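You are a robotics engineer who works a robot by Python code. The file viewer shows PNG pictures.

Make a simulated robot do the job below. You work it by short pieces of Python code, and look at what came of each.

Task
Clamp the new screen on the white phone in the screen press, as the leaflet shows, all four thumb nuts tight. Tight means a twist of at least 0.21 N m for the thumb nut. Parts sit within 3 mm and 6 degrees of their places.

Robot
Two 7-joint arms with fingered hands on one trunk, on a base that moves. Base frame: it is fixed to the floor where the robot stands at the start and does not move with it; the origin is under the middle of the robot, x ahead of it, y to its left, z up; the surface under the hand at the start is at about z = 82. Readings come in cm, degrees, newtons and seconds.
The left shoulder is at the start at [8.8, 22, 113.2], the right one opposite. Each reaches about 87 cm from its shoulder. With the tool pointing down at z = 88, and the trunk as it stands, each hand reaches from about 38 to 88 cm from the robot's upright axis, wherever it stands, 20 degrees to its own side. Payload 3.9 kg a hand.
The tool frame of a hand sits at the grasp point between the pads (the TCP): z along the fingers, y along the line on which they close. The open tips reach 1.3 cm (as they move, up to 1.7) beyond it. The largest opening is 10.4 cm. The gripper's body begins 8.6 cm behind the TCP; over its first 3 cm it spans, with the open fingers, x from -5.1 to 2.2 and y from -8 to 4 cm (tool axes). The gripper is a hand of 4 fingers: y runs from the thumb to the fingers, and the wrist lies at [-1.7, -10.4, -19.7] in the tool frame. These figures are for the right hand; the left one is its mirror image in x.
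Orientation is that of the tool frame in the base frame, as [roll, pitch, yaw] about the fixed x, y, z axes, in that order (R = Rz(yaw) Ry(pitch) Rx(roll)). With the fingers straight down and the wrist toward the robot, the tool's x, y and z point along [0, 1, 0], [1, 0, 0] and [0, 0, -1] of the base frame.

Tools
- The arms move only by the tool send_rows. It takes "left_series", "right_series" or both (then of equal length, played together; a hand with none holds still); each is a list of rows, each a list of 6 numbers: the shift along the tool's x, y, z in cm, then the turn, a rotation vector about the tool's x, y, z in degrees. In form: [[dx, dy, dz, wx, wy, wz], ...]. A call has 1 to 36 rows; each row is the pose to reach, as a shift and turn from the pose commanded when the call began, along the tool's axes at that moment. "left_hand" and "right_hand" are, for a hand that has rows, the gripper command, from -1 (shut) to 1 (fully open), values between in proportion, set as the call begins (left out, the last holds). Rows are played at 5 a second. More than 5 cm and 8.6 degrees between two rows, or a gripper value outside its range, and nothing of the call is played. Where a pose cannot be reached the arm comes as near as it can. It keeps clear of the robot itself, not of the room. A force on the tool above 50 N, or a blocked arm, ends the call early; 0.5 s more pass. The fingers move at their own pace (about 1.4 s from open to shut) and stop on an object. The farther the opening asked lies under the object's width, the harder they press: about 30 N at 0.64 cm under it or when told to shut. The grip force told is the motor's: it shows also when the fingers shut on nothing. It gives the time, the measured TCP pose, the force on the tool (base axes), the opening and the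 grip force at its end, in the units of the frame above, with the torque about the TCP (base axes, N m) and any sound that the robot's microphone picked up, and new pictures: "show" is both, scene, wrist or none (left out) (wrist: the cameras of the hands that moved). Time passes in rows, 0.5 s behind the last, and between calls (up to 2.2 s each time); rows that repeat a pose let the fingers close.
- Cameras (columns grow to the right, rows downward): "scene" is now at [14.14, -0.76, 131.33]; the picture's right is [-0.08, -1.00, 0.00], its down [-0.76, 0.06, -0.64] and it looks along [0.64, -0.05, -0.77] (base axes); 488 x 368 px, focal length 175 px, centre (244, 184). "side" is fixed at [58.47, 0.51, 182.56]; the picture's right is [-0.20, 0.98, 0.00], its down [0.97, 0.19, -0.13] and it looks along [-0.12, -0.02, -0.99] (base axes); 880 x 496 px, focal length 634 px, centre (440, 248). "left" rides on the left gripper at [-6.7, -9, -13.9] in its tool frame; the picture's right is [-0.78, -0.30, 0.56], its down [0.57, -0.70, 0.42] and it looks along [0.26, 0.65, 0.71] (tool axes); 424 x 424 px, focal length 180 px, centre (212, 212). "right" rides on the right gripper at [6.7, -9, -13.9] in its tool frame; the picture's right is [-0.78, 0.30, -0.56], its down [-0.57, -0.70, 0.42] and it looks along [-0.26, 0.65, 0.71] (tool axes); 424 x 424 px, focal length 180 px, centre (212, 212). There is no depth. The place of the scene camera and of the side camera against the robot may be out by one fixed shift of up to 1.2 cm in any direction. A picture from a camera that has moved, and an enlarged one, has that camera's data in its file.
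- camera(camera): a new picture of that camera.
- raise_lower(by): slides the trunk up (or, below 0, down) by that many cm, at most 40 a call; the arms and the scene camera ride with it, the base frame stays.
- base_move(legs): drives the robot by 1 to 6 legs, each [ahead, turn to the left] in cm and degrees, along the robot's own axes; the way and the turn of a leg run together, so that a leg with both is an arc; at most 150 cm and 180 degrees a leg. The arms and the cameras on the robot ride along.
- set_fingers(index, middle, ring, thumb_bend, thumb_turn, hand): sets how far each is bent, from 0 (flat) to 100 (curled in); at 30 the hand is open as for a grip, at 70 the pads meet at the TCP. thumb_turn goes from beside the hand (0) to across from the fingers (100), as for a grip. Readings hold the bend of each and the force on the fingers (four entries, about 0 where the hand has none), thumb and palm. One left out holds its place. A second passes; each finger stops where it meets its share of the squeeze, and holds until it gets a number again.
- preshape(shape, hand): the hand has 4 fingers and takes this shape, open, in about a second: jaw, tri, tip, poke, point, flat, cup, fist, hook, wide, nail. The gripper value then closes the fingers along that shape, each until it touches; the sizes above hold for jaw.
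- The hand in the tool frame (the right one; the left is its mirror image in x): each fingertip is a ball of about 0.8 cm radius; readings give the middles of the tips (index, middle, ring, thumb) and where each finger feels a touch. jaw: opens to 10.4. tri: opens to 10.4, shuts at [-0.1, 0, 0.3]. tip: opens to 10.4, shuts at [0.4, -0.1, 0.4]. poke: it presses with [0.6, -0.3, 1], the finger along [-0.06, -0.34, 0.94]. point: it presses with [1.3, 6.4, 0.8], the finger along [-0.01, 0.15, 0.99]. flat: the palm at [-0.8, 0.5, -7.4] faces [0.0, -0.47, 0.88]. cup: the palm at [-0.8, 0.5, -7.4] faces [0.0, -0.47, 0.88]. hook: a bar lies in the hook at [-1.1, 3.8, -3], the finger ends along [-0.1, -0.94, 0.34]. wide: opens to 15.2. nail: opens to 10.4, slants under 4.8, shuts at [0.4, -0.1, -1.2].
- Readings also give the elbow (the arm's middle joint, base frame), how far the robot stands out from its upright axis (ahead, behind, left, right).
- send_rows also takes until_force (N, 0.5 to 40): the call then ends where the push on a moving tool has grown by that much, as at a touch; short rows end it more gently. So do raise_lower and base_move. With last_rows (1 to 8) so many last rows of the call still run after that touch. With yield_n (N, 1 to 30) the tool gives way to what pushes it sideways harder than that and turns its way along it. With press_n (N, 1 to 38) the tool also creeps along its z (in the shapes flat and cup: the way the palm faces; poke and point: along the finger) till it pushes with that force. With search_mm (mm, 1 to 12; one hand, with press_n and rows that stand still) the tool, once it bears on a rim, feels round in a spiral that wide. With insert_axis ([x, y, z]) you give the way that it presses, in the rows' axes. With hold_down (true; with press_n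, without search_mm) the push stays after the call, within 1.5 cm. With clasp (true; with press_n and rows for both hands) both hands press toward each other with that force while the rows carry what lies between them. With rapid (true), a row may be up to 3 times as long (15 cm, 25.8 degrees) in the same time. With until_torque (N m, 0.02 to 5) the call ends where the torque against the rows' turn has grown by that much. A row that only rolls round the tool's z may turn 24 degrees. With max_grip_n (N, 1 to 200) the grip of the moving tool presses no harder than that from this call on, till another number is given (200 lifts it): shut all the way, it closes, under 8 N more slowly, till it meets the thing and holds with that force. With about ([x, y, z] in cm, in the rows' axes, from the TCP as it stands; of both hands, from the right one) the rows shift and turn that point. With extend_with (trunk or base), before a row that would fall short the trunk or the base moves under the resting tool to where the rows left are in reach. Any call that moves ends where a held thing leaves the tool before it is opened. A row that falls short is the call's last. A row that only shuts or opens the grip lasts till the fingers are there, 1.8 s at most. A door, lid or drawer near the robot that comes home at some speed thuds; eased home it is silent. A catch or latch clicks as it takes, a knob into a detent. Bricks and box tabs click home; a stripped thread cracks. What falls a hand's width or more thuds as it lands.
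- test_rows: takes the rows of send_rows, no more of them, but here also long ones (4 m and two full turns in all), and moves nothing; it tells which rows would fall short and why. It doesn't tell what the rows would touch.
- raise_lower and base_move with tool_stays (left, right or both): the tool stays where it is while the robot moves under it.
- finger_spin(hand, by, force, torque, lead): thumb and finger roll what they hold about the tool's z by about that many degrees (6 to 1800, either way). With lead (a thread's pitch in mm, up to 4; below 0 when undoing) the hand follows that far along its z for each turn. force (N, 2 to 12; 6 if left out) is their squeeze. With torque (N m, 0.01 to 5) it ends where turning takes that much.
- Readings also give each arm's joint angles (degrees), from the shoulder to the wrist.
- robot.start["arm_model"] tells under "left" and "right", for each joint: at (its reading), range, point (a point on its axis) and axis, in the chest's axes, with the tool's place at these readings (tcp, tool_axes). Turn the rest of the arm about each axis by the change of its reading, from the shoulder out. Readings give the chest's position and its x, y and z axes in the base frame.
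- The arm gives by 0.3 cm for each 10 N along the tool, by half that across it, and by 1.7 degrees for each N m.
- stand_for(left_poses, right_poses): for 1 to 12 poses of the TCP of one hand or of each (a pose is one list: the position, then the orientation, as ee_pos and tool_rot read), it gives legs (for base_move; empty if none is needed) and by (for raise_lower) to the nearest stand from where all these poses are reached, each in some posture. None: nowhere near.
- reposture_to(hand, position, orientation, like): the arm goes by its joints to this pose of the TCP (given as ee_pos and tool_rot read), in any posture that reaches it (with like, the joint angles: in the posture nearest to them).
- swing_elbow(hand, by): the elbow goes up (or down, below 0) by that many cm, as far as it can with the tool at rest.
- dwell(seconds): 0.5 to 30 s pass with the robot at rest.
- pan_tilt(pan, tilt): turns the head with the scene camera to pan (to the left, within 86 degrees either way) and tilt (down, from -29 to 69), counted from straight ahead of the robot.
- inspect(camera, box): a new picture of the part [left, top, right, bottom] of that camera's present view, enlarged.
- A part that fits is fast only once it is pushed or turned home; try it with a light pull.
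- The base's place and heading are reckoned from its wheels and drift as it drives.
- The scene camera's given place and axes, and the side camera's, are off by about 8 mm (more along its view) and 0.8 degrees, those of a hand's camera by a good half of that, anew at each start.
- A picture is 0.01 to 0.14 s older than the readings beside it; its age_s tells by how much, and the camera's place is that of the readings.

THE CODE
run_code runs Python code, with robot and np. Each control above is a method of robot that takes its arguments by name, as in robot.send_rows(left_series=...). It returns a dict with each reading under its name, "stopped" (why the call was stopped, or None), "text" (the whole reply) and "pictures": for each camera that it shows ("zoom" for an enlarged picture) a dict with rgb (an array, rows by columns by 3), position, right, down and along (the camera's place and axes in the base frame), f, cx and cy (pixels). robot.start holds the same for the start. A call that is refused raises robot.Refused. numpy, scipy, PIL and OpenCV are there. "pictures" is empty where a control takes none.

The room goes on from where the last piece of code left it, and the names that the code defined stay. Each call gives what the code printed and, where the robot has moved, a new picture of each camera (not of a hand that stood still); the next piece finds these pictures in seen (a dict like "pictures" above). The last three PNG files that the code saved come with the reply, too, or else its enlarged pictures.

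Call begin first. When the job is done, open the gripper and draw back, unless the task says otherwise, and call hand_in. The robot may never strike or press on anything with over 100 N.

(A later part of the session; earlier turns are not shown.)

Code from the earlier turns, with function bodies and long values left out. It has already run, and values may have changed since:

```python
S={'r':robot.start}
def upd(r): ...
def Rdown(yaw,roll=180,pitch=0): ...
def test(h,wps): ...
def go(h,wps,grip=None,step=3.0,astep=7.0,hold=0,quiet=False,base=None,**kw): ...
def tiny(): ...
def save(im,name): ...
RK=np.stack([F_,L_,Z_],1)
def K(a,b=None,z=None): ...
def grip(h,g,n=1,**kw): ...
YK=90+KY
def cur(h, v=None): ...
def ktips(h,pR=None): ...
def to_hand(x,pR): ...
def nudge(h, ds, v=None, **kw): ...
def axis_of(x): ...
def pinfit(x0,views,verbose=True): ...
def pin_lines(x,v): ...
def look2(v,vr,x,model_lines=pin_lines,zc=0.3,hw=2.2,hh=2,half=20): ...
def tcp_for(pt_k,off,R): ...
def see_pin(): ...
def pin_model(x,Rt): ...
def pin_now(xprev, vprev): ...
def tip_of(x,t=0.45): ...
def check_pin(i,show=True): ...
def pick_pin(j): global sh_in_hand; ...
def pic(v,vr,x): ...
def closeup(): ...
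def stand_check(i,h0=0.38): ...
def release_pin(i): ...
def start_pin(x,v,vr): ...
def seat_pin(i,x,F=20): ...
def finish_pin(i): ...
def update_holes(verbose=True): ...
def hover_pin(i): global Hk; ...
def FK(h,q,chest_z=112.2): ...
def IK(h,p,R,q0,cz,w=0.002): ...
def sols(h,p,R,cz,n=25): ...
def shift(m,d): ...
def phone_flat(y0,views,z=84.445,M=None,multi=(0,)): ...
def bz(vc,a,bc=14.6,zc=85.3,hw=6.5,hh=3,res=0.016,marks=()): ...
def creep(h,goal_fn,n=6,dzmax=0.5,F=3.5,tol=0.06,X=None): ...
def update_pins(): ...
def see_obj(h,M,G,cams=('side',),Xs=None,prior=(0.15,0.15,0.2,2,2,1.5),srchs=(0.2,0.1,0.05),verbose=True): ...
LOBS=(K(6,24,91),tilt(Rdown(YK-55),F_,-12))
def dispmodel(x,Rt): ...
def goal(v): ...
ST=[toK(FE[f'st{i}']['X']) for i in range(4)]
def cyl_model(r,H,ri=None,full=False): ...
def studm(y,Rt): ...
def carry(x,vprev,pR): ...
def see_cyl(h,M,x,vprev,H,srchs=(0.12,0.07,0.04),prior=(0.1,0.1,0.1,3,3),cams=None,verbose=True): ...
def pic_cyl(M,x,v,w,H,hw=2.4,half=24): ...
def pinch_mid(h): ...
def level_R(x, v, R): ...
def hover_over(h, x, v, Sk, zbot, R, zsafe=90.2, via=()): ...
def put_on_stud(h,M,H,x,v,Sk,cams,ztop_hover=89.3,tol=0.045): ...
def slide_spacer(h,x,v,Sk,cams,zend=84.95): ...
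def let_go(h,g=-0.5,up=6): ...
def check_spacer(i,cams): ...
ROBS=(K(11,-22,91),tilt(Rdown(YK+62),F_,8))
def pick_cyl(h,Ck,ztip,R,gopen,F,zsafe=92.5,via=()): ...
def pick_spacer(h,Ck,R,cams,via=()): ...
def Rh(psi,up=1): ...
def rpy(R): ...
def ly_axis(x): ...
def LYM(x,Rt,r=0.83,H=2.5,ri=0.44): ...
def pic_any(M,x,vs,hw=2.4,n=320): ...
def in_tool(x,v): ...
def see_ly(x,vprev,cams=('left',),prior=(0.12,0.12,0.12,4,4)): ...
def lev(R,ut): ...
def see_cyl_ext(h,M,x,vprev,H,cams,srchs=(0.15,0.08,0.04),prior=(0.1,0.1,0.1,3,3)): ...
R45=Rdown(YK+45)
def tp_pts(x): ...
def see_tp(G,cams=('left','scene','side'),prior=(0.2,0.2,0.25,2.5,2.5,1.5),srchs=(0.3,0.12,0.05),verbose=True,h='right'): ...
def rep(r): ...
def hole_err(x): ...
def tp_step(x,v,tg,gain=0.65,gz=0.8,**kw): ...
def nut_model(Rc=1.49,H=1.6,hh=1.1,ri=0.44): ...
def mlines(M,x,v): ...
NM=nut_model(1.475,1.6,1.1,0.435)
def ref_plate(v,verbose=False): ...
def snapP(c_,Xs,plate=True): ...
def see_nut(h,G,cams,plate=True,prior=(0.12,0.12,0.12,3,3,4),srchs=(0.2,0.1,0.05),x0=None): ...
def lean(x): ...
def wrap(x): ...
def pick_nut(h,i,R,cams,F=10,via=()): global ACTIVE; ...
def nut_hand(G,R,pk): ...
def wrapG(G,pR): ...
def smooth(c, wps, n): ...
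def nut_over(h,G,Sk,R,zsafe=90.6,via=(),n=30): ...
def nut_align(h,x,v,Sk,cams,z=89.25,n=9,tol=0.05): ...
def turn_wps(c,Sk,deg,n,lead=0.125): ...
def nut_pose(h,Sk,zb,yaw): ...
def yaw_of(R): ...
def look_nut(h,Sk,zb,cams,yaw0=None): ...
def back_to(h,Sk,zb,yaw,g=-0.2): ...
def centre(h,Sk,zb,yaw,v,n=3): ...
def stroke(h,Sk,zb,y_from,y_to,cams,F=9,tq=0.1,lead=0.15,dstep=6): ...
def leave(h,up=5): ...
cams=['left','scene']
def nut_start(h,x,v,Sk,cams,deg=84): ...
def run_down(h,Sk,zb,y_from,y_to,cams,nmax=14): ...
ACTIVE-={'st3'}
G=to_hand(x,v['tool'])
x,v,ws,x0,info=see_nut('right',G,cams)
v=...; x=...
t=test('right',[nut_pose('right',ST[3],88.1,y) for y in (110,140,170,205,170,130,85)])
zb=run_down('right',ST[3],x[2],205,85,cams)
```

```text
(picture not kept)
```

```python
tiny()
leave('right')
c=cur('right'); wp=[(K(0,-16,95),R45),(K(10,-21,94),ROBS[1]),ROBS]
t=test('right',wp); assert t.startswith('every'),t
r=go('right',wp,base=c,hold=2,quiet=True)
print(test('left',[(K(ST[0][0],ST[0][1],93),Rdown(60))]+[nut_pose('left',ST[0],88.1,y) for y in (100,140,100,60,20)]).split('\n')[0][:250])
cams=['right','scene']
x,v,G=pick_nut('left',0,Rdown(YK-54),['right','scene','side'],F=11)
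```

```text
every row is in reach
opening 4.22 [[-0.88, 2.93, 0.44], [1.15, 3.02, 0.41], [-0.06, -3.11, 0.37]]
before pinch [ 0.004  0.005 -0.012]
pinch 2.09 [4.5, 3.0, 0.0, 0.0, 7.7, 0.0] [[-0.81, 1.62, 0.36], [1.05, 1.76, 0.36], [0.04, -2.14, 0.33]] [0.09, -0.17, 0.0]
gripped [  7.832  22.625  82.848   0.772   1.49  -10.377] 0.6710526315789473
None [4.6, 2.9, 0.0, 0.0, 7.7, 0.0] [-0.11, 0.21, -0.06]
   [ 7.691 22.644 83.321  0.786  0.861 -7.536] drift [-0.105 -0.005 -0.052  0.026 -0.606  2.829] 0.620253164556962 [4.6, 2.9, 0.0, 0.0, 7.7, 0.0]
   [ 7.73  22.648 83.347  0.884  0.219 -9.157] drift [ 0.044  0.006  0.026  0.099 -0.643 -1.618] 0.6388888888888888 [4.2, 3.7, 0.1, 0.0, 8.0, 0.1]
at 1536 s; pictures: scene, right, left, side, t.png
```

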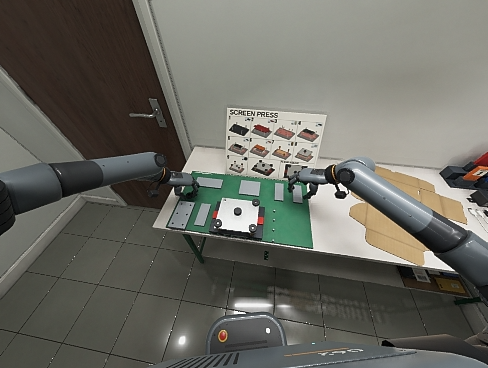

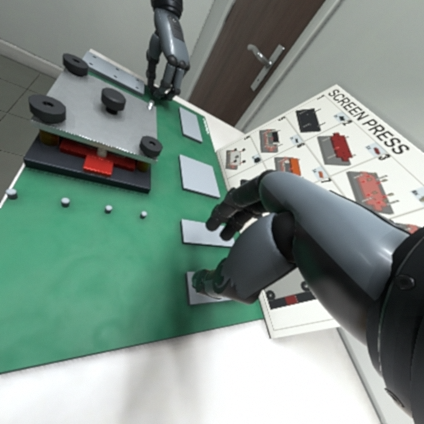

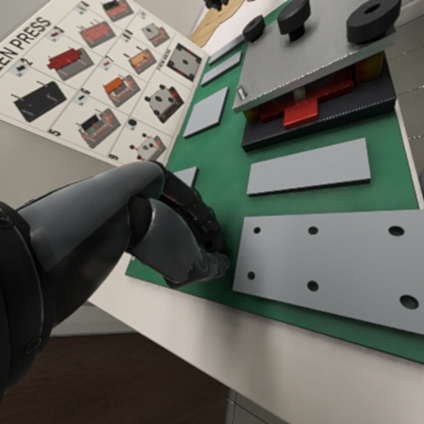

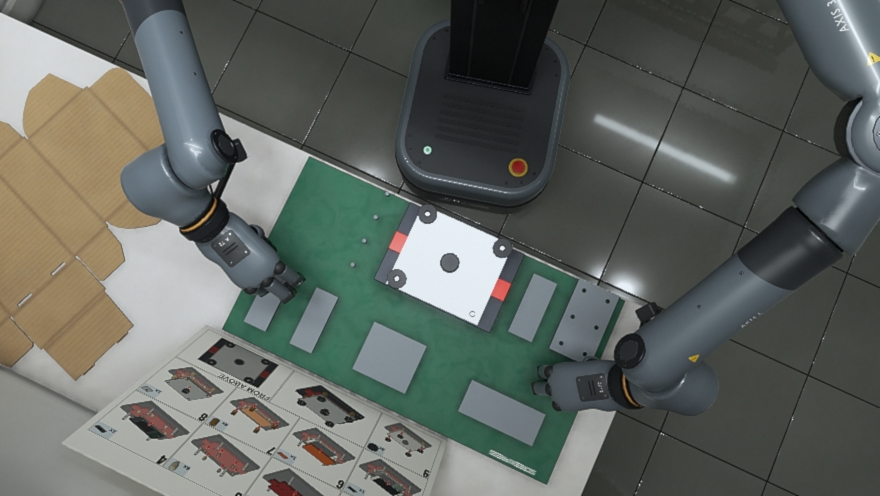

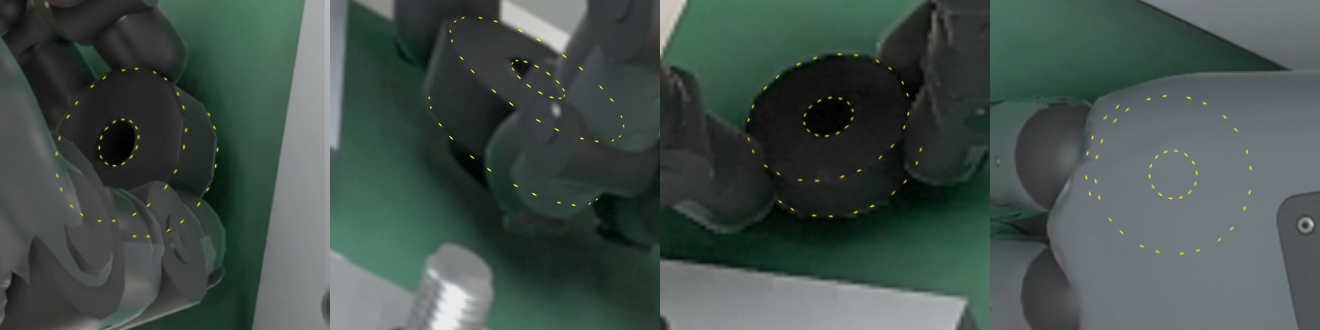

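```python
tiny()
ACTIVE-={'st0'}
G=nut_over('left',G,ST[0],Rdown(82),zsafe=90.8,n=30)
x,v,ws,x0,info=see_nut('left',G,cams); G=to_hand(x,v['tool']); print(x-np.r_[ST[0][:2],0,0,0,0],lean(x),x-x0,info['inl'],[w.get('pl') for w in [v]+ws])
x,v=nut_align('left',x,v,ST[0],cams,z=89.15)
G=to_hand(x,v['tool']); x,v,ws,x0,info=see_nut('left',G,cams); print(x[:3]-np.r_[ST[0][:2],0],lean(x),info['inl'])
save(pic_any(NM,x,[v]+ws,hw=3.2,n=400),'u.png')
if np.hypot(*(x[:2]-ST[0][:2]))<0.08 and info['inl']>0.6:
    x,v=nut_start('left',x,v,ST[0],cams,deg=60)
```

```text
carried None 2.02 [4.1, 4.0, 0.1, 0.0, 7.5, 0.1] [29.7, 33.5, -51.9, 110.2, 13.1, -76.1, 57.2]
[-0.123  0.035 89.692  0.385  0.416 -9.017] [ 0.384 -0.416] [0.007 0.103 0.007 0.5   0.344 0.757] 0.6704545454545454 [(27, 0.96), (38, 0.76), (35, 0.86)]
   [-0.149  0.04  89.379] [ 0.451 -0.353] 0.77 [4.0, 3.8, 0.1, 0.0, 7.4, 0.1]
   [-0.023 -0.062 89.092] [ 0.834 -0.349] 0.73 [3.9, 3.8, 0.1, 0.0, 7.4, 0.1]
   [ 0.03   0.017 89.151] [-0.278 -0.691] 0.68 [4.3, 3.6, 0.1, 0.1, 7.6, 0.1]
[ 0.031  0.014 89.154] [-0.331 -0.554] 0.6808510638297872
False [-0.7, 1.0, 0.4] [4.1, 3.6, 0.0, 0.0, 7.9, 0.0]
[-0.017 -0.018 88.258 -0.046 -0.016 -7.493] [-0.013  0.047] [-0.03  -0.011 -0.001 -0.636  0.269  2.339] 0.6626506024096386
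None [2.1, 1.5, 3.3] [0.01, -0.05, 0.05] [4.7, 5.1, 0.0, 0.0, 11.1, 0.0] [178.4, 0.2, 21.9]
[ 0.005 -0.01  88.216 -0.146  0.2   -7.834] [0.209 0.132] [ 0.097  0.028 -0.004 -0.032  0.409 -0.556] 0.7654320987654321
at 1553 s; pictures: scene, left, side, u.png, t.png
```

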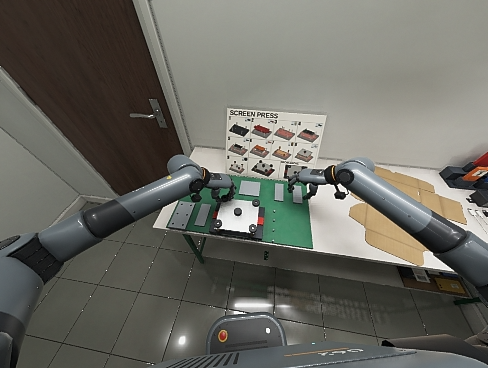

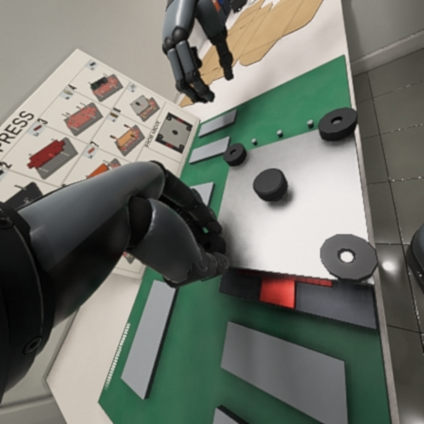

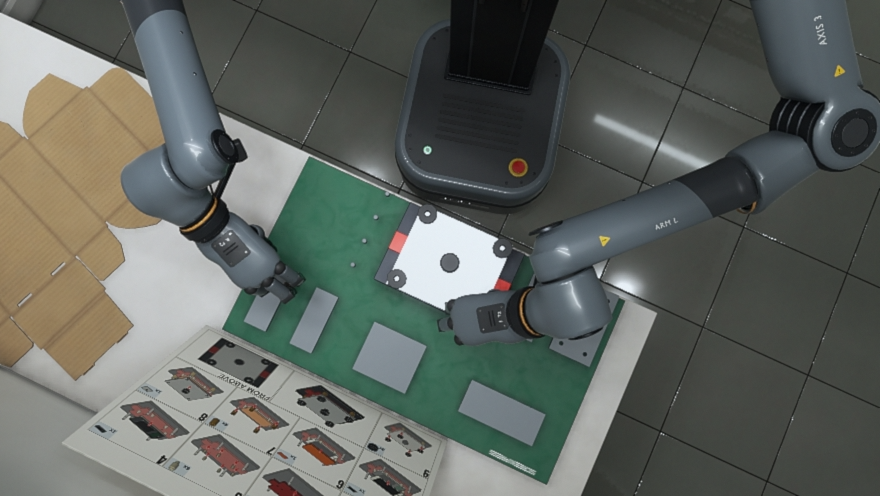

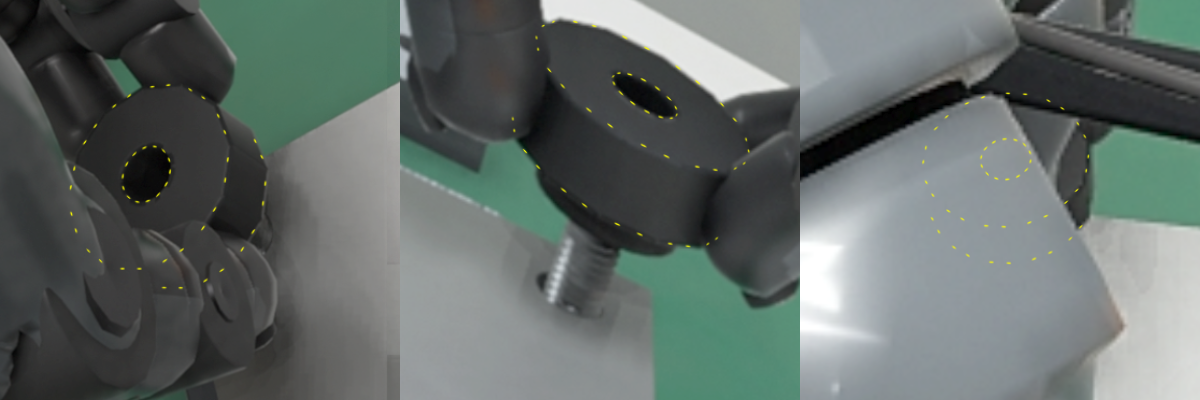

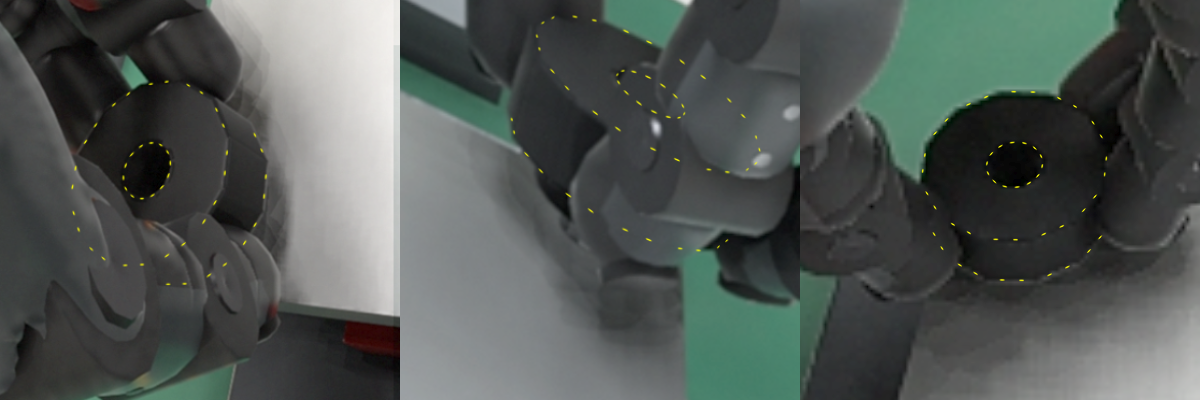

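```python
tiny()
t=test('left',[nut_pose('left',ST[0],88.1,y) for y in (50,80,110,135,100,60,15)]); print(t[:60]); assert t.startswith('every')
zb=run_down('left',ST[0],x[2],135,15,cams); print(zb)
```

```text
every row is in reach
left fingertips at the last pose, as n
z 88.242 off [-0.01 -0.01] lean [ 0.2 -0.2] inl 0.75 grip [3.4, 4.8] 9.4 [-0.67, 0.0, -0.11] | turned 120 [-2.5, -1.8, 0.4] [-0.01, -0.02, 0.01] None []
z 88.190 off [0.02 0.01] lean [-0.9 -0.5] inl 0.77 grip [4.7, 5.4] 8.7 [0.58, 0.38, 0.13] | turned 120 [-0.1, -0.9, 0.2] [0.02, 0.0, -0.01] None []
z 88.160 off [0. 0.] lean [-0.4 -0.2] inl 0.70 grip [5.4, 5.5] 10.2 [0.21, -0.01, 0.0] | turned 120 [-1.2, -1.5, 0.3] [-0.01, -0.01, 0.02] None []
z 88.121 off [ 0.   -0.01] lean [-0.2 -0.2] inl 0.72 grip [7.4, 4.4] 8.9 [1.07, 1.1, 0.22] | turned 120 [-0.5, 0.5, 1.0] [0.0, 0.0, 0.03] None []
z 88.076 off [ 0. -0.] lean [-0.5 -0.2] inl 0.75 grip [5.1, 5.3] 10.3 [0.14, -0.14, 0.07] | turned 120 [-2.9, -0.3, -0.4] [-0.02, 0.03, 0.05] None []
z 88.032 off [0. 0.] lean [-0.4 -0.2] inl 0.74 grip [4.4, 4.2] 9.7 [-0.06, -0.24, 0.21] | turned 120 [-1.5, 0.2, -0.5] [-0.03, 0.03, 0.02] None []
z 88.001 off [-0.01 -0.01] lean [-0.1 -0.5] inl 0.71 grip [3.4, 4.1] 6.9 [0.34, 0.13, 0.02] | turned 120 [-0.9, -1.3, -0.2] [-0.02, 0.01, 0.02] None []
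z 87.963 off [-0.01 -0.01] lean [-0.  -0.4] inl 0.69 grip [4.6, 5.6] 7.5 [1.39, 0.76, 0.04] | turned 120 [-0.6, 0.3, 0.8] [0.01, 0.01, 0.03] None []
z 87.911 off [-0.   -0.02] lean [-0.5 -0.1] inl 0.79 grip [6.4, 4.0] 9.7 [0.27, 0.46, 0.17] | turned 120 [-0.1, 1.0, 1.3] [0.01, 0.0, 0.05] None []
z 87.874 off [ 0.01 -0.01] lean [-1.2 -0.2] inl 0.73 grip [6.5, 6.3] 10.9 [0.79, 0.43, 0.04] | turned 120 [-1.9, -1.0, -0.7] [-0.06, -0.03, 0.03] None []
z 87.812 off [0.03 0.  ] lean [-1.5 -0.5] inl 0.68 grip [2.9, 4.0] 6.4 [-0.04, 0.28, -0.13] | turned 120 [0.1, -2.0, -0.9] [0.0, -0.01, 0.07] None []
z 87.781 off [0.03 0.01] lean [-1.4 -0.6] inl 0.54 grip [6.5, 3.8] 7.2 [1.15, 0.65, 0.31] | turned 109 [-1.0, 2.1, 0.8] [-0.02, -0.03, 0.11] stopped in row 19 (left hand): the torque grew by the amount asked; the commanded pose is now the measured one []
87.74355833530166
at 1717 s; pictures: scene, left, side, t.png
```

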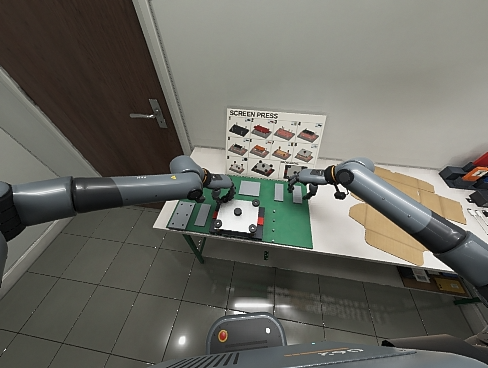

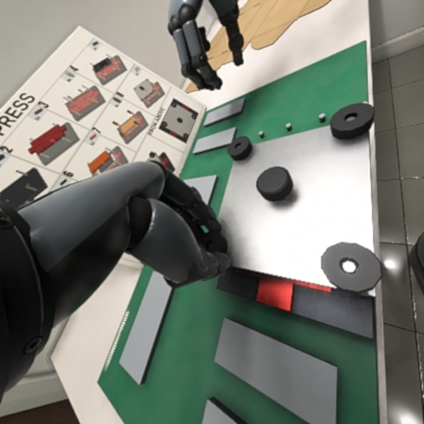

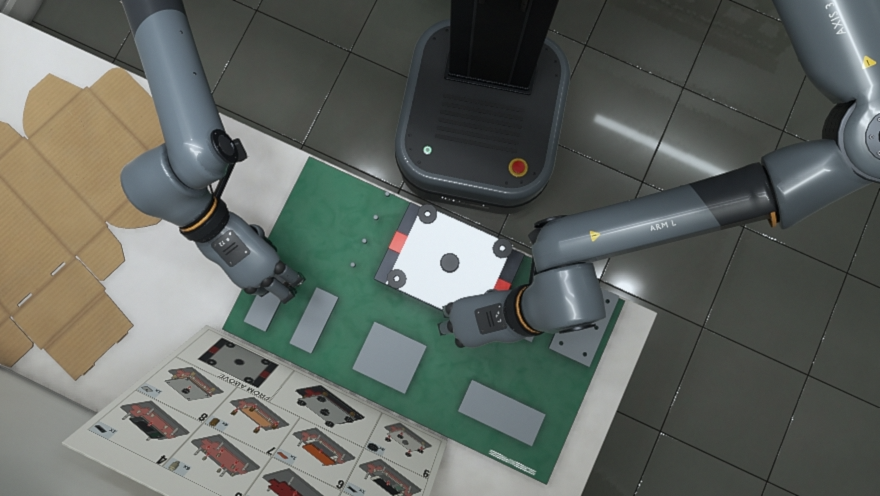

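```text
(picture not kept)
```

```python
tiny()
def tq_mean(h,n=6):
    T=[];Fs=[]
    for i in range(n):
        r=upd(robot.dwell(seconds=0.5)); T.append(r[h+'_torque']); Fs.append(r[h+'_mean force'])
    return np.array(T)[:,2],np.mean(Fs,0)
def sounds(r): return [l for l in r['text'].split('\n') if any(w in l.lower() for w in('sound','heard','crack','click','thud','microph'))]
def nut_yaw(h,Sk,cams,y0=None):
    x,v,ws,info=look_nut(h,Sk,87.75,cams,yaw0=y0); return x,v,ws,info
def tight_grip(h,Sk,yaw,cams,F=28):
    back_to(h,Sk,87.75,yaw)
    x,v,ws,info=look_nut(h,Sk,87.75,cams); print('nut',x-np.r_[Sk[:2],0,0,0,0],round(info['inl'],2))
    v=centre(h,Sk,87.75,yaw,v)
    b,f=tq_mean(h,6); print('bias %.3f'%b.mean(),b)
    r=grip(h,-1,14,max_grip_n=F); print('grip',r[h+'_finger forces'],r[h+'_mean force'],r[h+'_gripper_force'],ktips(h,cur(h))[[0,1,3],2])
    t,f=tq_mean(h,4); print('closed %.3f'%t.mean(),f)
    return x,b.mean()
def tight_step(h,Sk,deg,tq,cams,ny,n=6):
    c=snapP(h,[K(Sk)])['tool']
    r=go(h,turn_wps(c,Sk,deg,max(2,int(np.ceil(deg/1.0))),0.0),base=c,hold=1,quiet=True,until_torque=tq); s=sounds(r)
    t,f=tq_mean(h,n); x,v,ws,info=look_nut(h,Sk,87.75,cams,yaw0=ny-deg*0.4)
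    print('hand yaw %.1f nut yaw %.1f z %.3f inl %.2f | torque %.3f'%(yaw_of(v['tool'][1]),x[5],x[2],info['inl'],t.mean()),t,'F',f.round(1),S['r'][h+'_finger forces'],r['stopped'] is not None,s)
    return x[5],t.mean(),r
x,bias=tight_grip('left',ST[0],70,cams); ny=x[5]
for k in range(3):
    ny,t,r=tight_step('left',ST[0],5,0.12,cams,ny)
    if t-bias>0.2: break
```

```text
nut [-0.005 -0.043 87.772 -0.575 -0.249  5.966] 0.68
bias 0.007 [ 0.03 -0.02  0.   -0.01  0.03  0.01]
grip [10.7, 8.5, 0.0, 0.1, 19.0, 0.0] [-0.23, -0.47, 0.02] 20.9 [88.962 88.99  89.059]
closed 0.012 [-0.742 -0.207 -0.253]
hand yaw 65.6 nut yaw 5.0 z 87.751 inl 0.63 | torque 0.120 [0.16 0.1  0.11 0.12 0.12 0.11] F [0.3 1.  0.6] [12.9, 14.3, 0.1, 0.1, 26.5, 0.0] False []
hand yaw 60.7 nut yaw 1.4 z 87.745 inl 0.70 | torque 0.133 [0.15 0.15 0.14 0.1  0.11 0.15] F [-1.1  0.9  0.1] [12.5, 13.9, 0.1, 0.0, 27.1, 0.1] False []
hand yaw 55.6 nut yaw -5.6 z 87.761 inl 0.73 | torque 0.165 [0.15 0.19 0.17 0.14 0.17 0.17] F [-1.   0.4  0. ] [12.7, 14.1, 0.0, 0.1, 27.5, 0.0] False []
at 1743 s; pictures: scene, left, side, t.png
```

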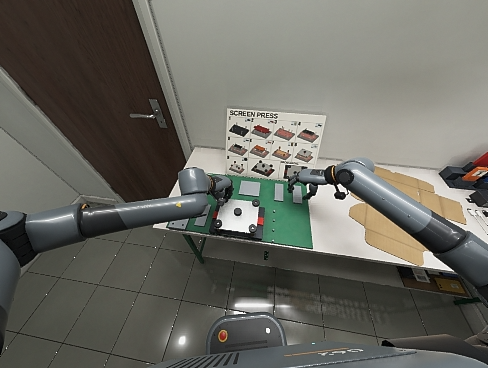

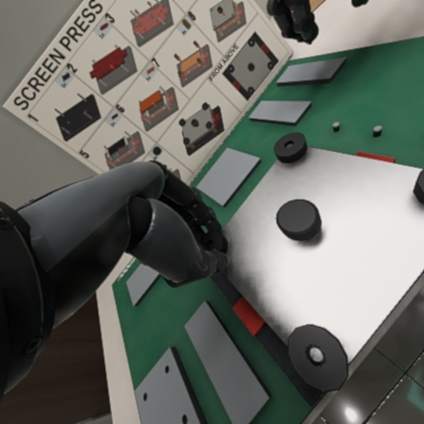

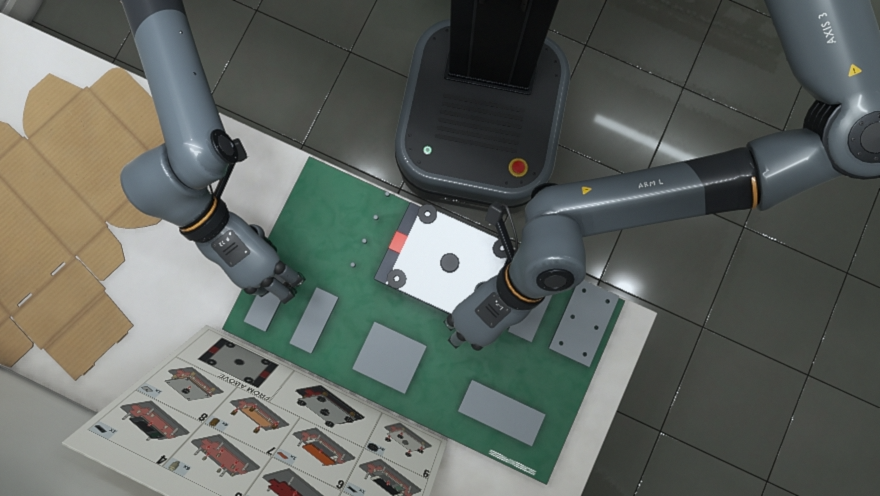

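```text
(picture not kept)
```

```python
tiny()
for k in range(8):
    ny,t,r=tight_step('left',ST[0],5,0.12,cams,ny)
    if t>0.275 or r['stopped'] or sounds(r): break
```

```text
hand yaw 50.5 nut yaw -7.4 z 87.774 inl 0.72 | torque 0.170 [0.19 0.15 0.17 0.17 0.2  0.14] F [-2.6  0.7  0.1] [12.3, 13.1, 0.1, 0.2, 28.0, 0.0] False []
hand yaw 45.4 nut yaw -11.8 z 87.761 inl 0.76 | torque 0.192 [0.19 0.21 0.18 0.19 0.21 0.17] F [-1.6 -0.  -0.1] [12.1, 13.0, 0.0, 0.1, 27.0, 0.1] False []
hand yaw 40.7 nut yaw -15.7 z 87.756 inl 0.80 | torque 0.197 [0.2  0.21 0.17 0.21 0.2  0.19] F [-1.7 -0.3  0.1] [12.2, 13.0, 0.1, 0.0, 27.3, 0.0] False []
hand yaw 35.4 nut yaw -20.1 z 87.761 inl 0.79 | torque 0.220 [0.21 0.19 0.23 0.22 0.22 0.25] F [-3.1  0.4  0.1] [11.2, 12.2, 0.0, 0.0, 27.8, 0.0] False []
hand yaw 30.7 nut yaw -25.3 z 87.755 inl 0.79 | torque 0.245 [0.24 0.23 0.27 0.25 0.26 0.22] F [-3.8 -0.   0.1] [11.5, 12.0, 0.0, 0.1, 27.8, 0.0] False []
hand yaw 25.7 nut yaw -28.6 z 87.743 inl 0.77 | torque 0.252 [0.27 0.25 0.25 0.25 0.24 0.25] F [-1.8 -0.4 -0.1] [11.6, 12.7, 0.0, 0.0, 27.1, 0.0] False []
hand yaw 20.7 nut yaw -34.3 z 87.734 inl 0.73 | torque 0.268 [0.24 0.25 0.27 0.27 0.26 0.32] F [-1.8 -0.2 -0.1] [12.5, 12.9, 0.0, 0.1, 28.1, 0.1] False []
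hand yaw 15.9 nut yaw -38.4 z 87.712 inl 0.59 | torque 0.288 [0.29 0.3  0.33 0.28 0.26 0.27] F [-2.  -0.1  0.1] [12.4, 12.8, 0.0, 0.0, 28.2, 0.0] False []
at 1778 s; pictures: scene, left, side, t.png
```

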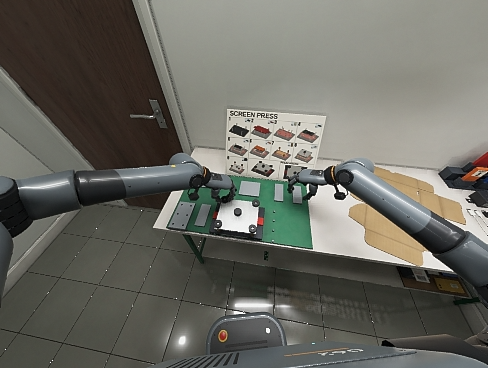

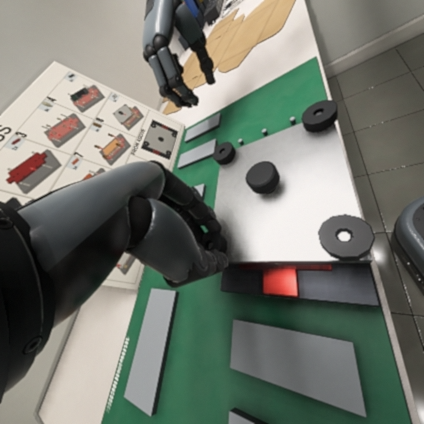

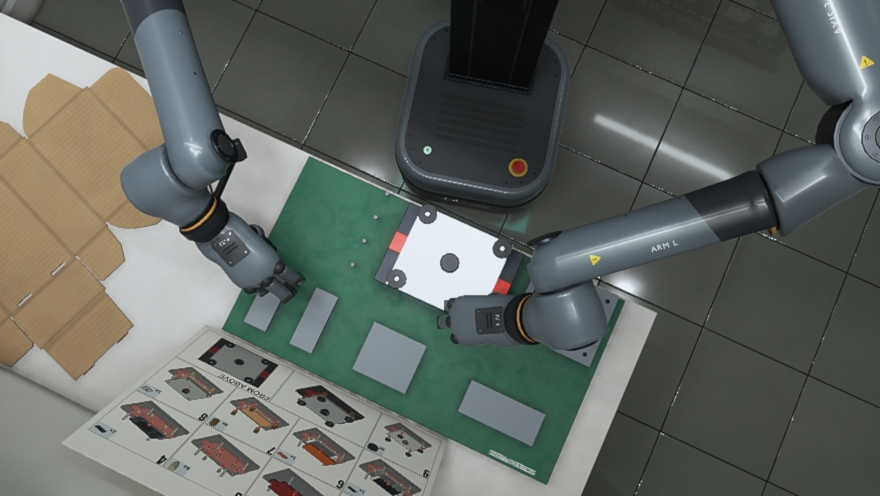

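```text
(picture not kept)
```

```python
tiny()
TQ={0:round(t,3)}
leave('left')
c=cur('left'); wp=[(K(6,18,95),Rdown(20)),LOBS]
t=test('left',wp); assert t.startswith('every'),t
r=go('left',wp,base=c,hold=2,quiet=True)
cams=['left','scene']
def over_nut(h,Sk,yaw,via=()):
    c=cur(h); p,R=nut_pose(h,Sk,87.75,yaw)
    wp=[(np.r_[c[0][:2],max(94,c[0][2])],c[1])]+list(via)+[(np.r_[p[:2],94],R),(p+[0,0,2.6],R)]
    t=test(h,wp+[(p,R)]); assert t.startswith('every'),t
    r=go(h,wp,base=c,grip=-0.2,hold=3,step=2.5,quiet=True); assert not r['stopped']
    v=snapP(h,[K(Sk)]); d=RK.T@(p-v['tool'][0])
    r=nudge(h,[[d[0],d[1],-0.3],[d[0],d[1],d[2]+0.15]],step=0.3,until_force=3,hold=1,quiet=True); print('down',r['stopped'])
def tighten(h,i,yaw,cams,goal=0.275):
    x,bias=tight_grip(h,ST[i],yaw,cams); ny=x[5]; t=0
    for k in range(14):
        ny,t,r=tight_step(h,ST[i],10 if t<0.2 else 5,0.16,cams,ny,n=4 if t<0.2 else 8)
        if t-bias>goal or sounds(r): break
    TQ[i]=round(t-bias,3); print(TQ)
over_nut('right',ST[3],175)
tighten('right',3,175,cams)
```

```text
down None
nut [ 0.031 -0.015 87.743  0.451 -1.873 -0.146] 0.65
bias -0.003 [-0.01 -0.01  0.02 -0.02  0.01 -0.01]
grip [14.2, 13.8, 0.0, 0.0, 26.8, 0.0] [-0.57, -0.67, 0.0] 27.9 [88.863 89.009 89.142]
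closed 0.000 [-0.685 -1.45  -0.032]
hand yaw 169.0 nut yaw -4.4 z 87.711 inl 0.68 | torque 0.148 [0.16 0.14 0.15 0.14] F [ 0.6 -0.7  0.4] [16.8, 14.0, 0.0, 0.1, 26.7, 0.0] True []
hand yaw 159.0 nut yaw -11.3 z 87.739 inl 0.61 | torque 0.203 [0.2  0.21 0.2  0.2 ] F [ 0.5 -0.1  0.9] [18.0, 13.2, 0.0, 0.1, 26.3, 0.1] False []
hand yaw 154.4 nut yaw -15.9 z 87.707 inl 0.67 | torque 0.229 [0.24 0.21 0.22 0.22 0.25 0.23 0.22 0.24] F [ 0.1 -0.1  2.7] [18.2, 13.1, 0.1, 0.1, 26.6, 0.0] False []
hand yaw 149.4 nut yaw -18.8 z 87.727 inl 0.61 | torque 0.237 [0.21 0.24 0.23 0.22 0.27 0.26 0.24 0.23] F [-0.2 -0.3  0.5] [18.0, 12.3, 0.1, 0.1, 26.5, 0.0] False []
hand yaw 144.5 nut yaw -21.6 z 87.772 inl 0.60 | torque 0.256 [0.26 0.24 0.25 0.26 0.22 0.26 0.28 0.28] F [ 1.4 -0.1  2.6] [19.7, 12.2, 0.0, 0.1, 26.8, 0.0] False []
hand yaw 139.2 nut yaw -29.1 z 87.736 inl 0.56 | torque 0.274 [0.24 0.29 0.29 0.26 0.27 0.29 0.26 0.29] F [0.7 2.6 0.1] [19.5, 11.0, 0.1, 0.0, 25.3, 0.1] False []
{0: np.float64(0.288), 3: np.float64(0.277)}
at 1832 s; pictures: scene, right, left, side, t.png
```

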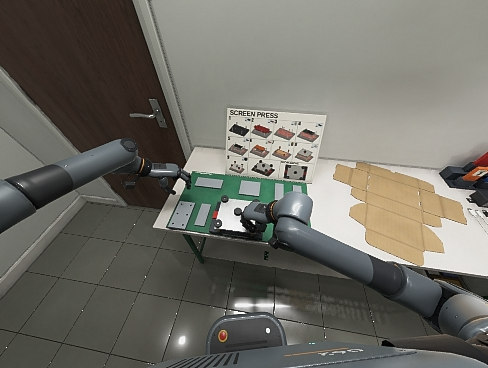

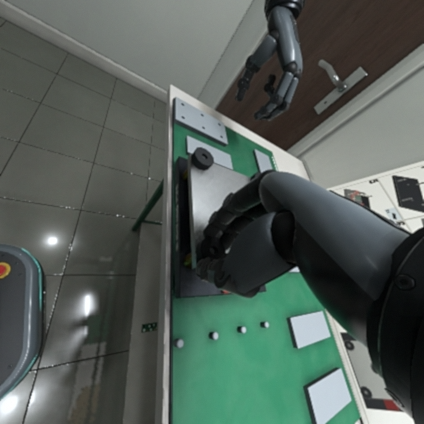

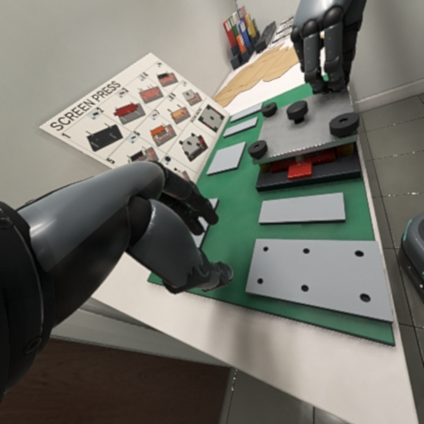

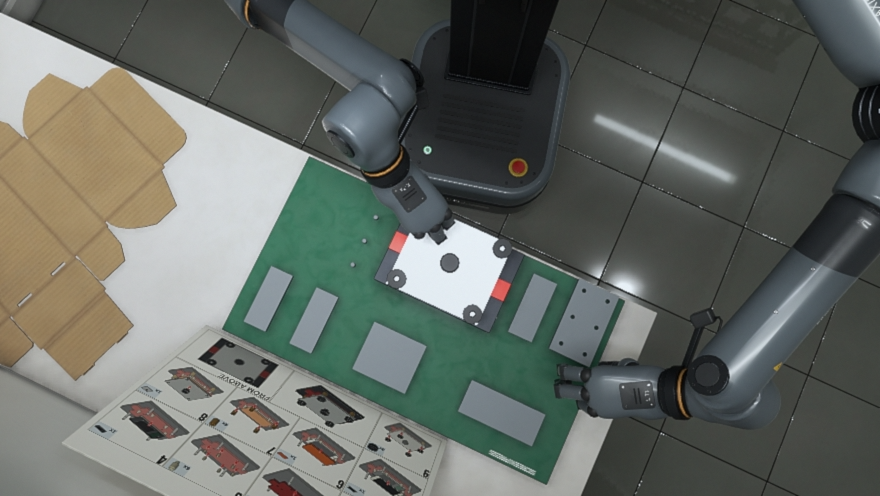

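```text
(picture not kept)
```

```python
tiny()
leave('right')
over_nut('right',ST[1],175)
tighten('right',1,175,cams)
```

```text
down None
nut [-0.001 -0.016 87.745  1.036  0.027  0.514] 0.72
bias 0.000 [-0.02  0.02  0.    0.01  0.   -0.01]
grip [8.8, 9.7, 0.1, 0.0, 17.1, 0.0] [-0.09, 0.24, 0.03] 20.1 [88.839 88.828 89.103]
closed -0.005 [-0.018 -0.14  -0.06 ]
hand yaw 165.4 nut yaw -6.4 z 87.723 inl 0.64 | torque 0.108 [0.12 0.08 0.1  0.13] F [ 2.2 -0.4  0.1] [13.0, 13.6, 0.0, 0.1, 23.3, 0.1] False []
hand yaw 155.3 nut yaw -15.4 z 87.731 inl 0.61 | torque 0.140 [0.14 0.14 0.14 0.14] F [-1.1 -0.  -2.9] [14.8, 12.6, 0.0, 0.1, 23.6, 0.1] False []
hand yaw 145.5 nut yaw -24.0 z 87.737 inl 0.59 | torque 0.160 [0.18 0.16 0.16 0.14] F [-1.  -0.5 -1. ] [15.1, 13.8, 0.0, 0.0, 24.3, 0.1] False []
hand yaw 135.6 nut yaw -31.1 z 87.750 inl 0.70 | torque 0.203 [0.22 0.2  0.18 0.21] F [-1.2 -1.1 -1.9] [15.4, 12.7, 0.0, 0.0, 24.0, 0.0] False []
hand yaw 130.7 nut yaw -32.1 z 87.758 inl 0.67 | torque 0.239 [0.22 0.25 0.26 0.22 0.25 0.22 0.23 0.26] F [-1.7 -0.1 -2.7] [15.9, 12.3, 0.0, 0.1, 23.9, 0.0] False []
hand yaw 125.3 nut yaw -36.8 z 87.759 inl 0.63 | torque 0.253 [0.25 0.27 0.23 0.27 0.22 0.3  0.25 0.23] F [-1.9 -2.2 -0. ] [15.2, 12.6, 0.0, 0.1, 25.5, 0.0] False []
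hand yaw 120.6 nut yaw -48.8 z 87.768 inl 0.66 | torque 0.283 [0.27 0.25 0.29 0.25 0.31 0.3  0.28 0.31] F [-1.3 -0.3 -0.3] [16.8, 12.1, 0.0, 0.1, 25.2, 0.1] False []
{0: np.float64(0.288), 3: np.float64(0.277), 1: np.float64(0.283)}
at 1886 s; pictures: scene, right, side, t.png
```

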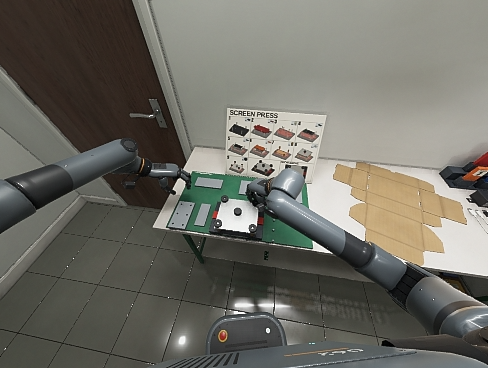

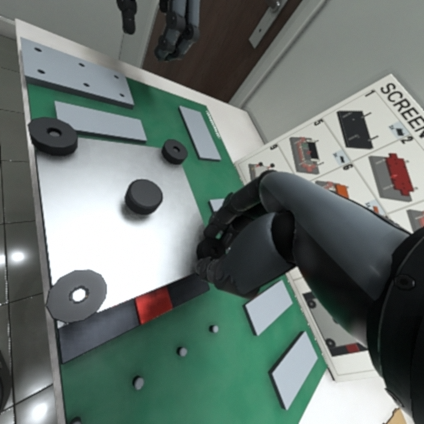

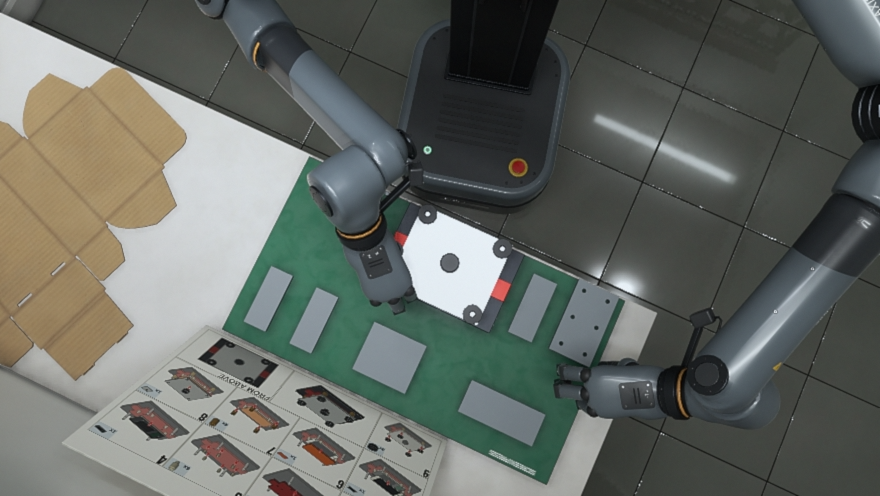

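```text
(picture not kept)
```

```python
tiny()
leave('right')
over_nut('right',ST[2],175)
tighten('right',2,175,cams)
```

```text
down None
nut [  0.053   0.01   87.766   1.065  -0.453 -11.441] 0.68
bias -0.022 [-0.01 -0.02 -0.03 -0.01 -0.05 -0.01]
grip [8.5, 10.2, 0.0, 0.0, 18.0, 0.0] [0.18, 0.39, 0.07] 19.5 [88.925 88.876 88.994]
closed -0.015 [ 0.065  0.375 -0.01 ]
hand yaw 165.3 nut yaw -17.1 z 87.764 inl 0.58 | torque 0.073 [0.04 0.06 0.1  0.09] F [-2.5 -0.2  2.2] [11.0, 16.3, 0.0, 0.1, 25.4, 0.1] False []
hand yaw 155.1 nut yaw -21.1 z 87.755 inl 0.53 | torque 0.090 [0.09 0.09 0.09 0.09] F [-4.7 -0.4  1.1] [10.4, 15.3, 0.1, 0.0, 25.0, 0.1] False []
hand yaw 145.3 nut yaw -33.9 z 87.841 inl 0.56 | torque 0.120 [0.08 0.14 0.12 0.14] F [-0.3  2.2  0.3] [10.7, 17.4, 0.0, 0.0, 23.1, 0.0] False []
hand yaw 135.2 nut yaw -40.7 z 87.721 inl 0.54 | torque 0.147 [0.16 0.15 0.13 0.15] F [-3.   0.3  0.4] [9.5, 17.0, 0.0, 0.0, 25.2, 0.0] False []
hand yaw 125.4 nut yaw -51.0 z 87.744 inl 0.64 | torque 0.195 [0.19 0.18 0.22 0.19] F [-2.8  2.2  0.2] [10.4, 17.4, 0.0, 0.0, 25.2, 0.0] False []
hand yaw 115.2 nut yaw -47.5 z 87.742 inl 0.70 | torque 0.212 [0.22 0.22 0.19 0.22] F [-2.2  2.6  0.8] [9.2, 19.0, 0.0, 0.1, 25.5, 0.0] False []
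hand yaw 110.2 nut yaw -45.6 z 87.732 inl 0.73 | torque 0.240 [0.25 0.25 0.25 0.25 0.25 0.25 0.2  0.22] F [-2.7  2.8  0.4] [8.9, 18.7, 0.0, 0.0, 25.8, 0.1] False []
hand yaw 105.6 nut yaw -42.3 z 87.748 inl 0.76 | torque 0.255 [0.25 0.24 0.23 0.26 0.29 0.26 0.26 0.25] F [-2.9  2.4  0.3] [8.2, 17.9, 0.1, 0.0, 25.0, 0.0] False []
{0: np.float64(0.288), 3: np.float64(0.277), 1: np.float64(0.283), 2: np.float64(0.277)}
at 1944 s; pictures: scene, right, side, t.png
```

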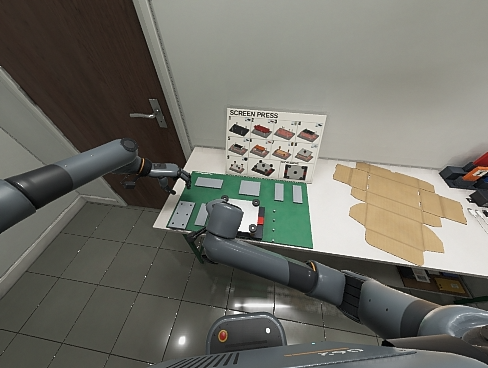

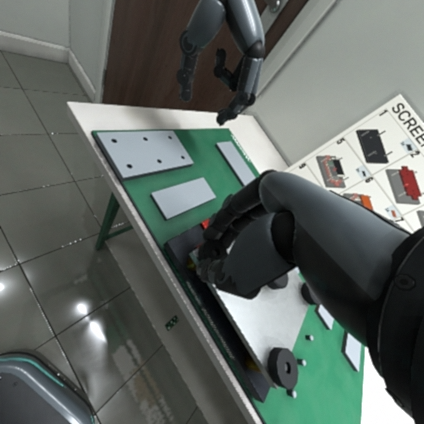

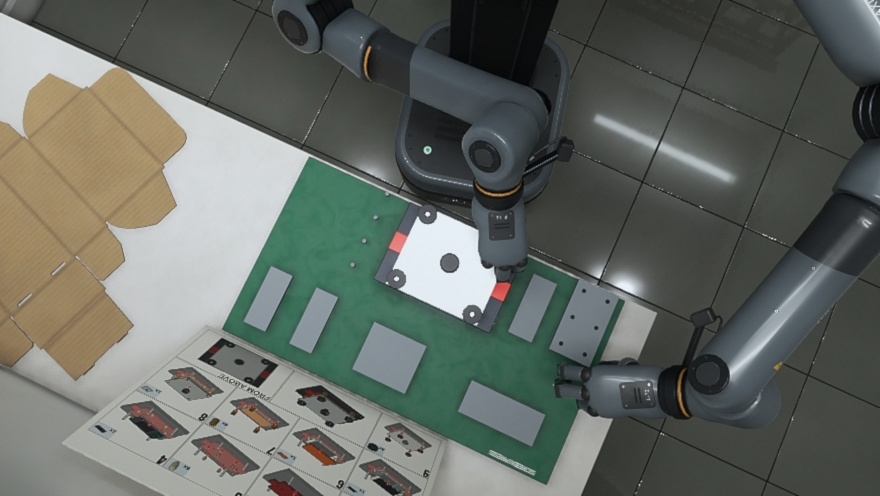

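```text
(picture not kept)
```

```python
tiny()
ny=-66
for k in range(2):
    ny,t,r=tight_step('right',ST[2],5,0.16,cams,ny,n=10)
    if t>0.268: break
TQ[2]=round(t,3)
r=grip('right',-0.2,6); b,f=tq_mean('right',10); print('zero after release %.3f'%b.mean(),f)
r=nudge('right',[[0,0,1],[0,0,5]],step=0.8,hold=1,until_force=4,quiet=True); print(r['stopped'])
```

```text
hand yaw 100.3 nut yaw -71.3 z 87.782 inl 0.83 | torque 0.267 [0.32 0.31 0.27 0.26 0.29 0.25 0.27 0.25 0.22 0.23] F [-1.4  4.2 -0. ] [9.2, 17.9, 0.0, 0.0, 24.3, 0.0] False []
hand yaw 95.4 nut yaw -76.1 z 87.757 inl 0.72 | torque 0.308 [0.25 0.34 0.29 0.33 0.33 0.33 0.3  0.27 0.34 0.3 ] F [-2.2  4.5  0. ] [8.8, 17.9, 0.0, 0.0, 24.8, 0.0] False []
zero after release -0.003 [-0.015 -0.015  0.021]
None
at 1967 s; pictures: scene, right, side, t.png
```

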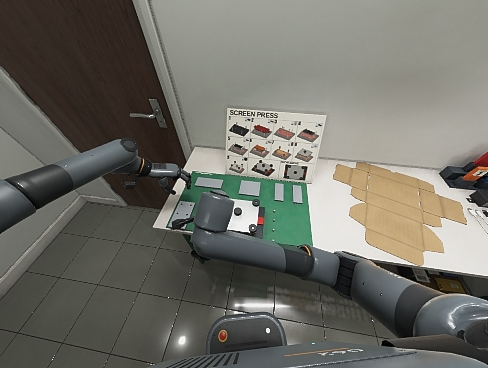

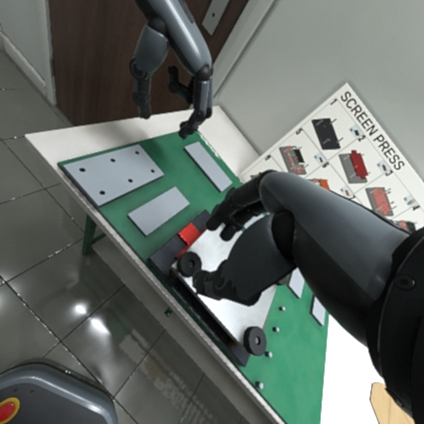

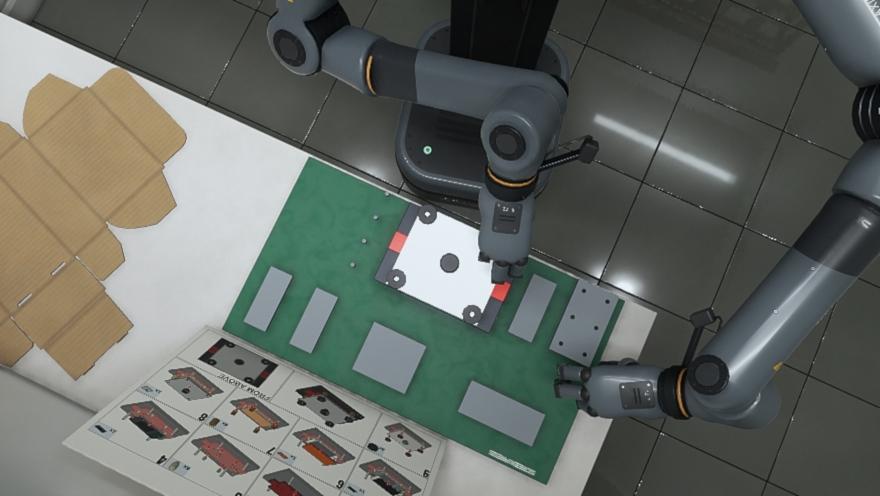

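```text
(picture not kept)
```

```python
tiny()
def recheck(h,i,yaw,cams):
    Sk=ST[i]; v=snapP(h,[K(Sk)]); v=centre(h,Sk,87.75,yaw,v)
    r=grip(h,-1,14,max_grip_n=28); y0=yaw_of(cur(h)[1]); out=[]
    for k in range(10):
        c=cur(h); r=go(h,turn_wps(c,Sk,2.5,3,0.0),base=c,hold=1,quiet=True,until_torque=0.2)
        t,f=tq_mean(h,4)
        if t.mean()>0.23: t=np.r_[t,tq_mean(h,6)[0]]
        out.append((round(y0-yaw_of(cur(h)[1]),1),round(float(t.mean()),3)))
        if sounds(r): print(sounds(r))
        if t.mean()>0.255: break
    print('stud',i,'(hand turn, torque):',[(float(a),b) for a,b in out],S['r'][h+'_finger forces'])
    leave(h)
for i in (0,3,1):
    over_nut('right',ST[i],140); recheck('right',i,140,cams)
```

```text
down None
stud 0 (hand turn, torque): [(2.3, -0.028), (4.8, 0.037), (7.0, 0.175), (9.5, 0.239), (11.7, 0.268)] [15.1, 12.5, 0.0, 0.0, 21.6, 0.0]
down None
stud 3 (hand turn, torque): [(2.3, 0.088), (5.0, 0.125), (7.0, 0.208), (9.7, 0.215), (11.9, 0.242), (14.7, 0.253), (17.0, 0.26)] [16.5, 9.6, 0.0, 0.1, 27.9, 0.1]
down None
stud 1 (hand turn, torque): [(2.6, 0.06), (5.0, 0.143), (7.4, 0.266)] [16.0, 13.2, 0.0, 0.1, 22.2, 0.0]
at 2074 s; pictures: scene, right, side, t.png
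```

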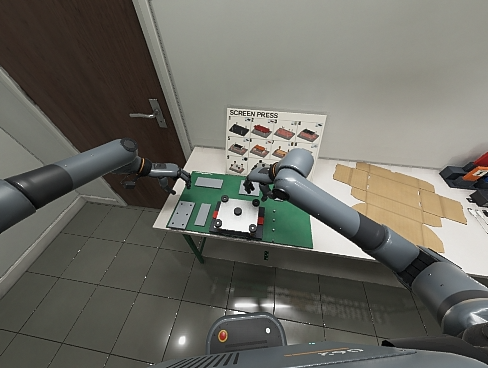

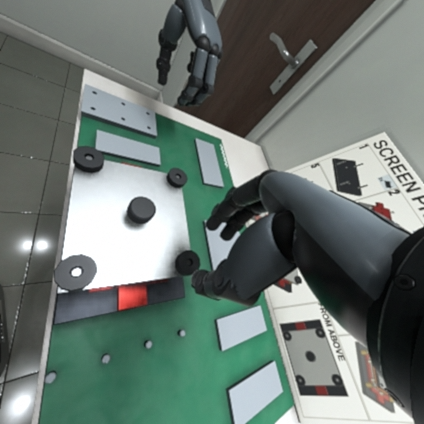

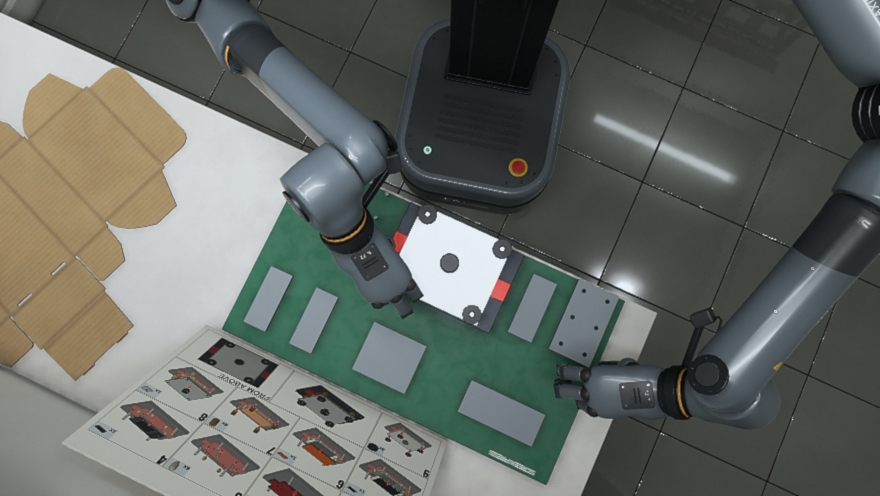

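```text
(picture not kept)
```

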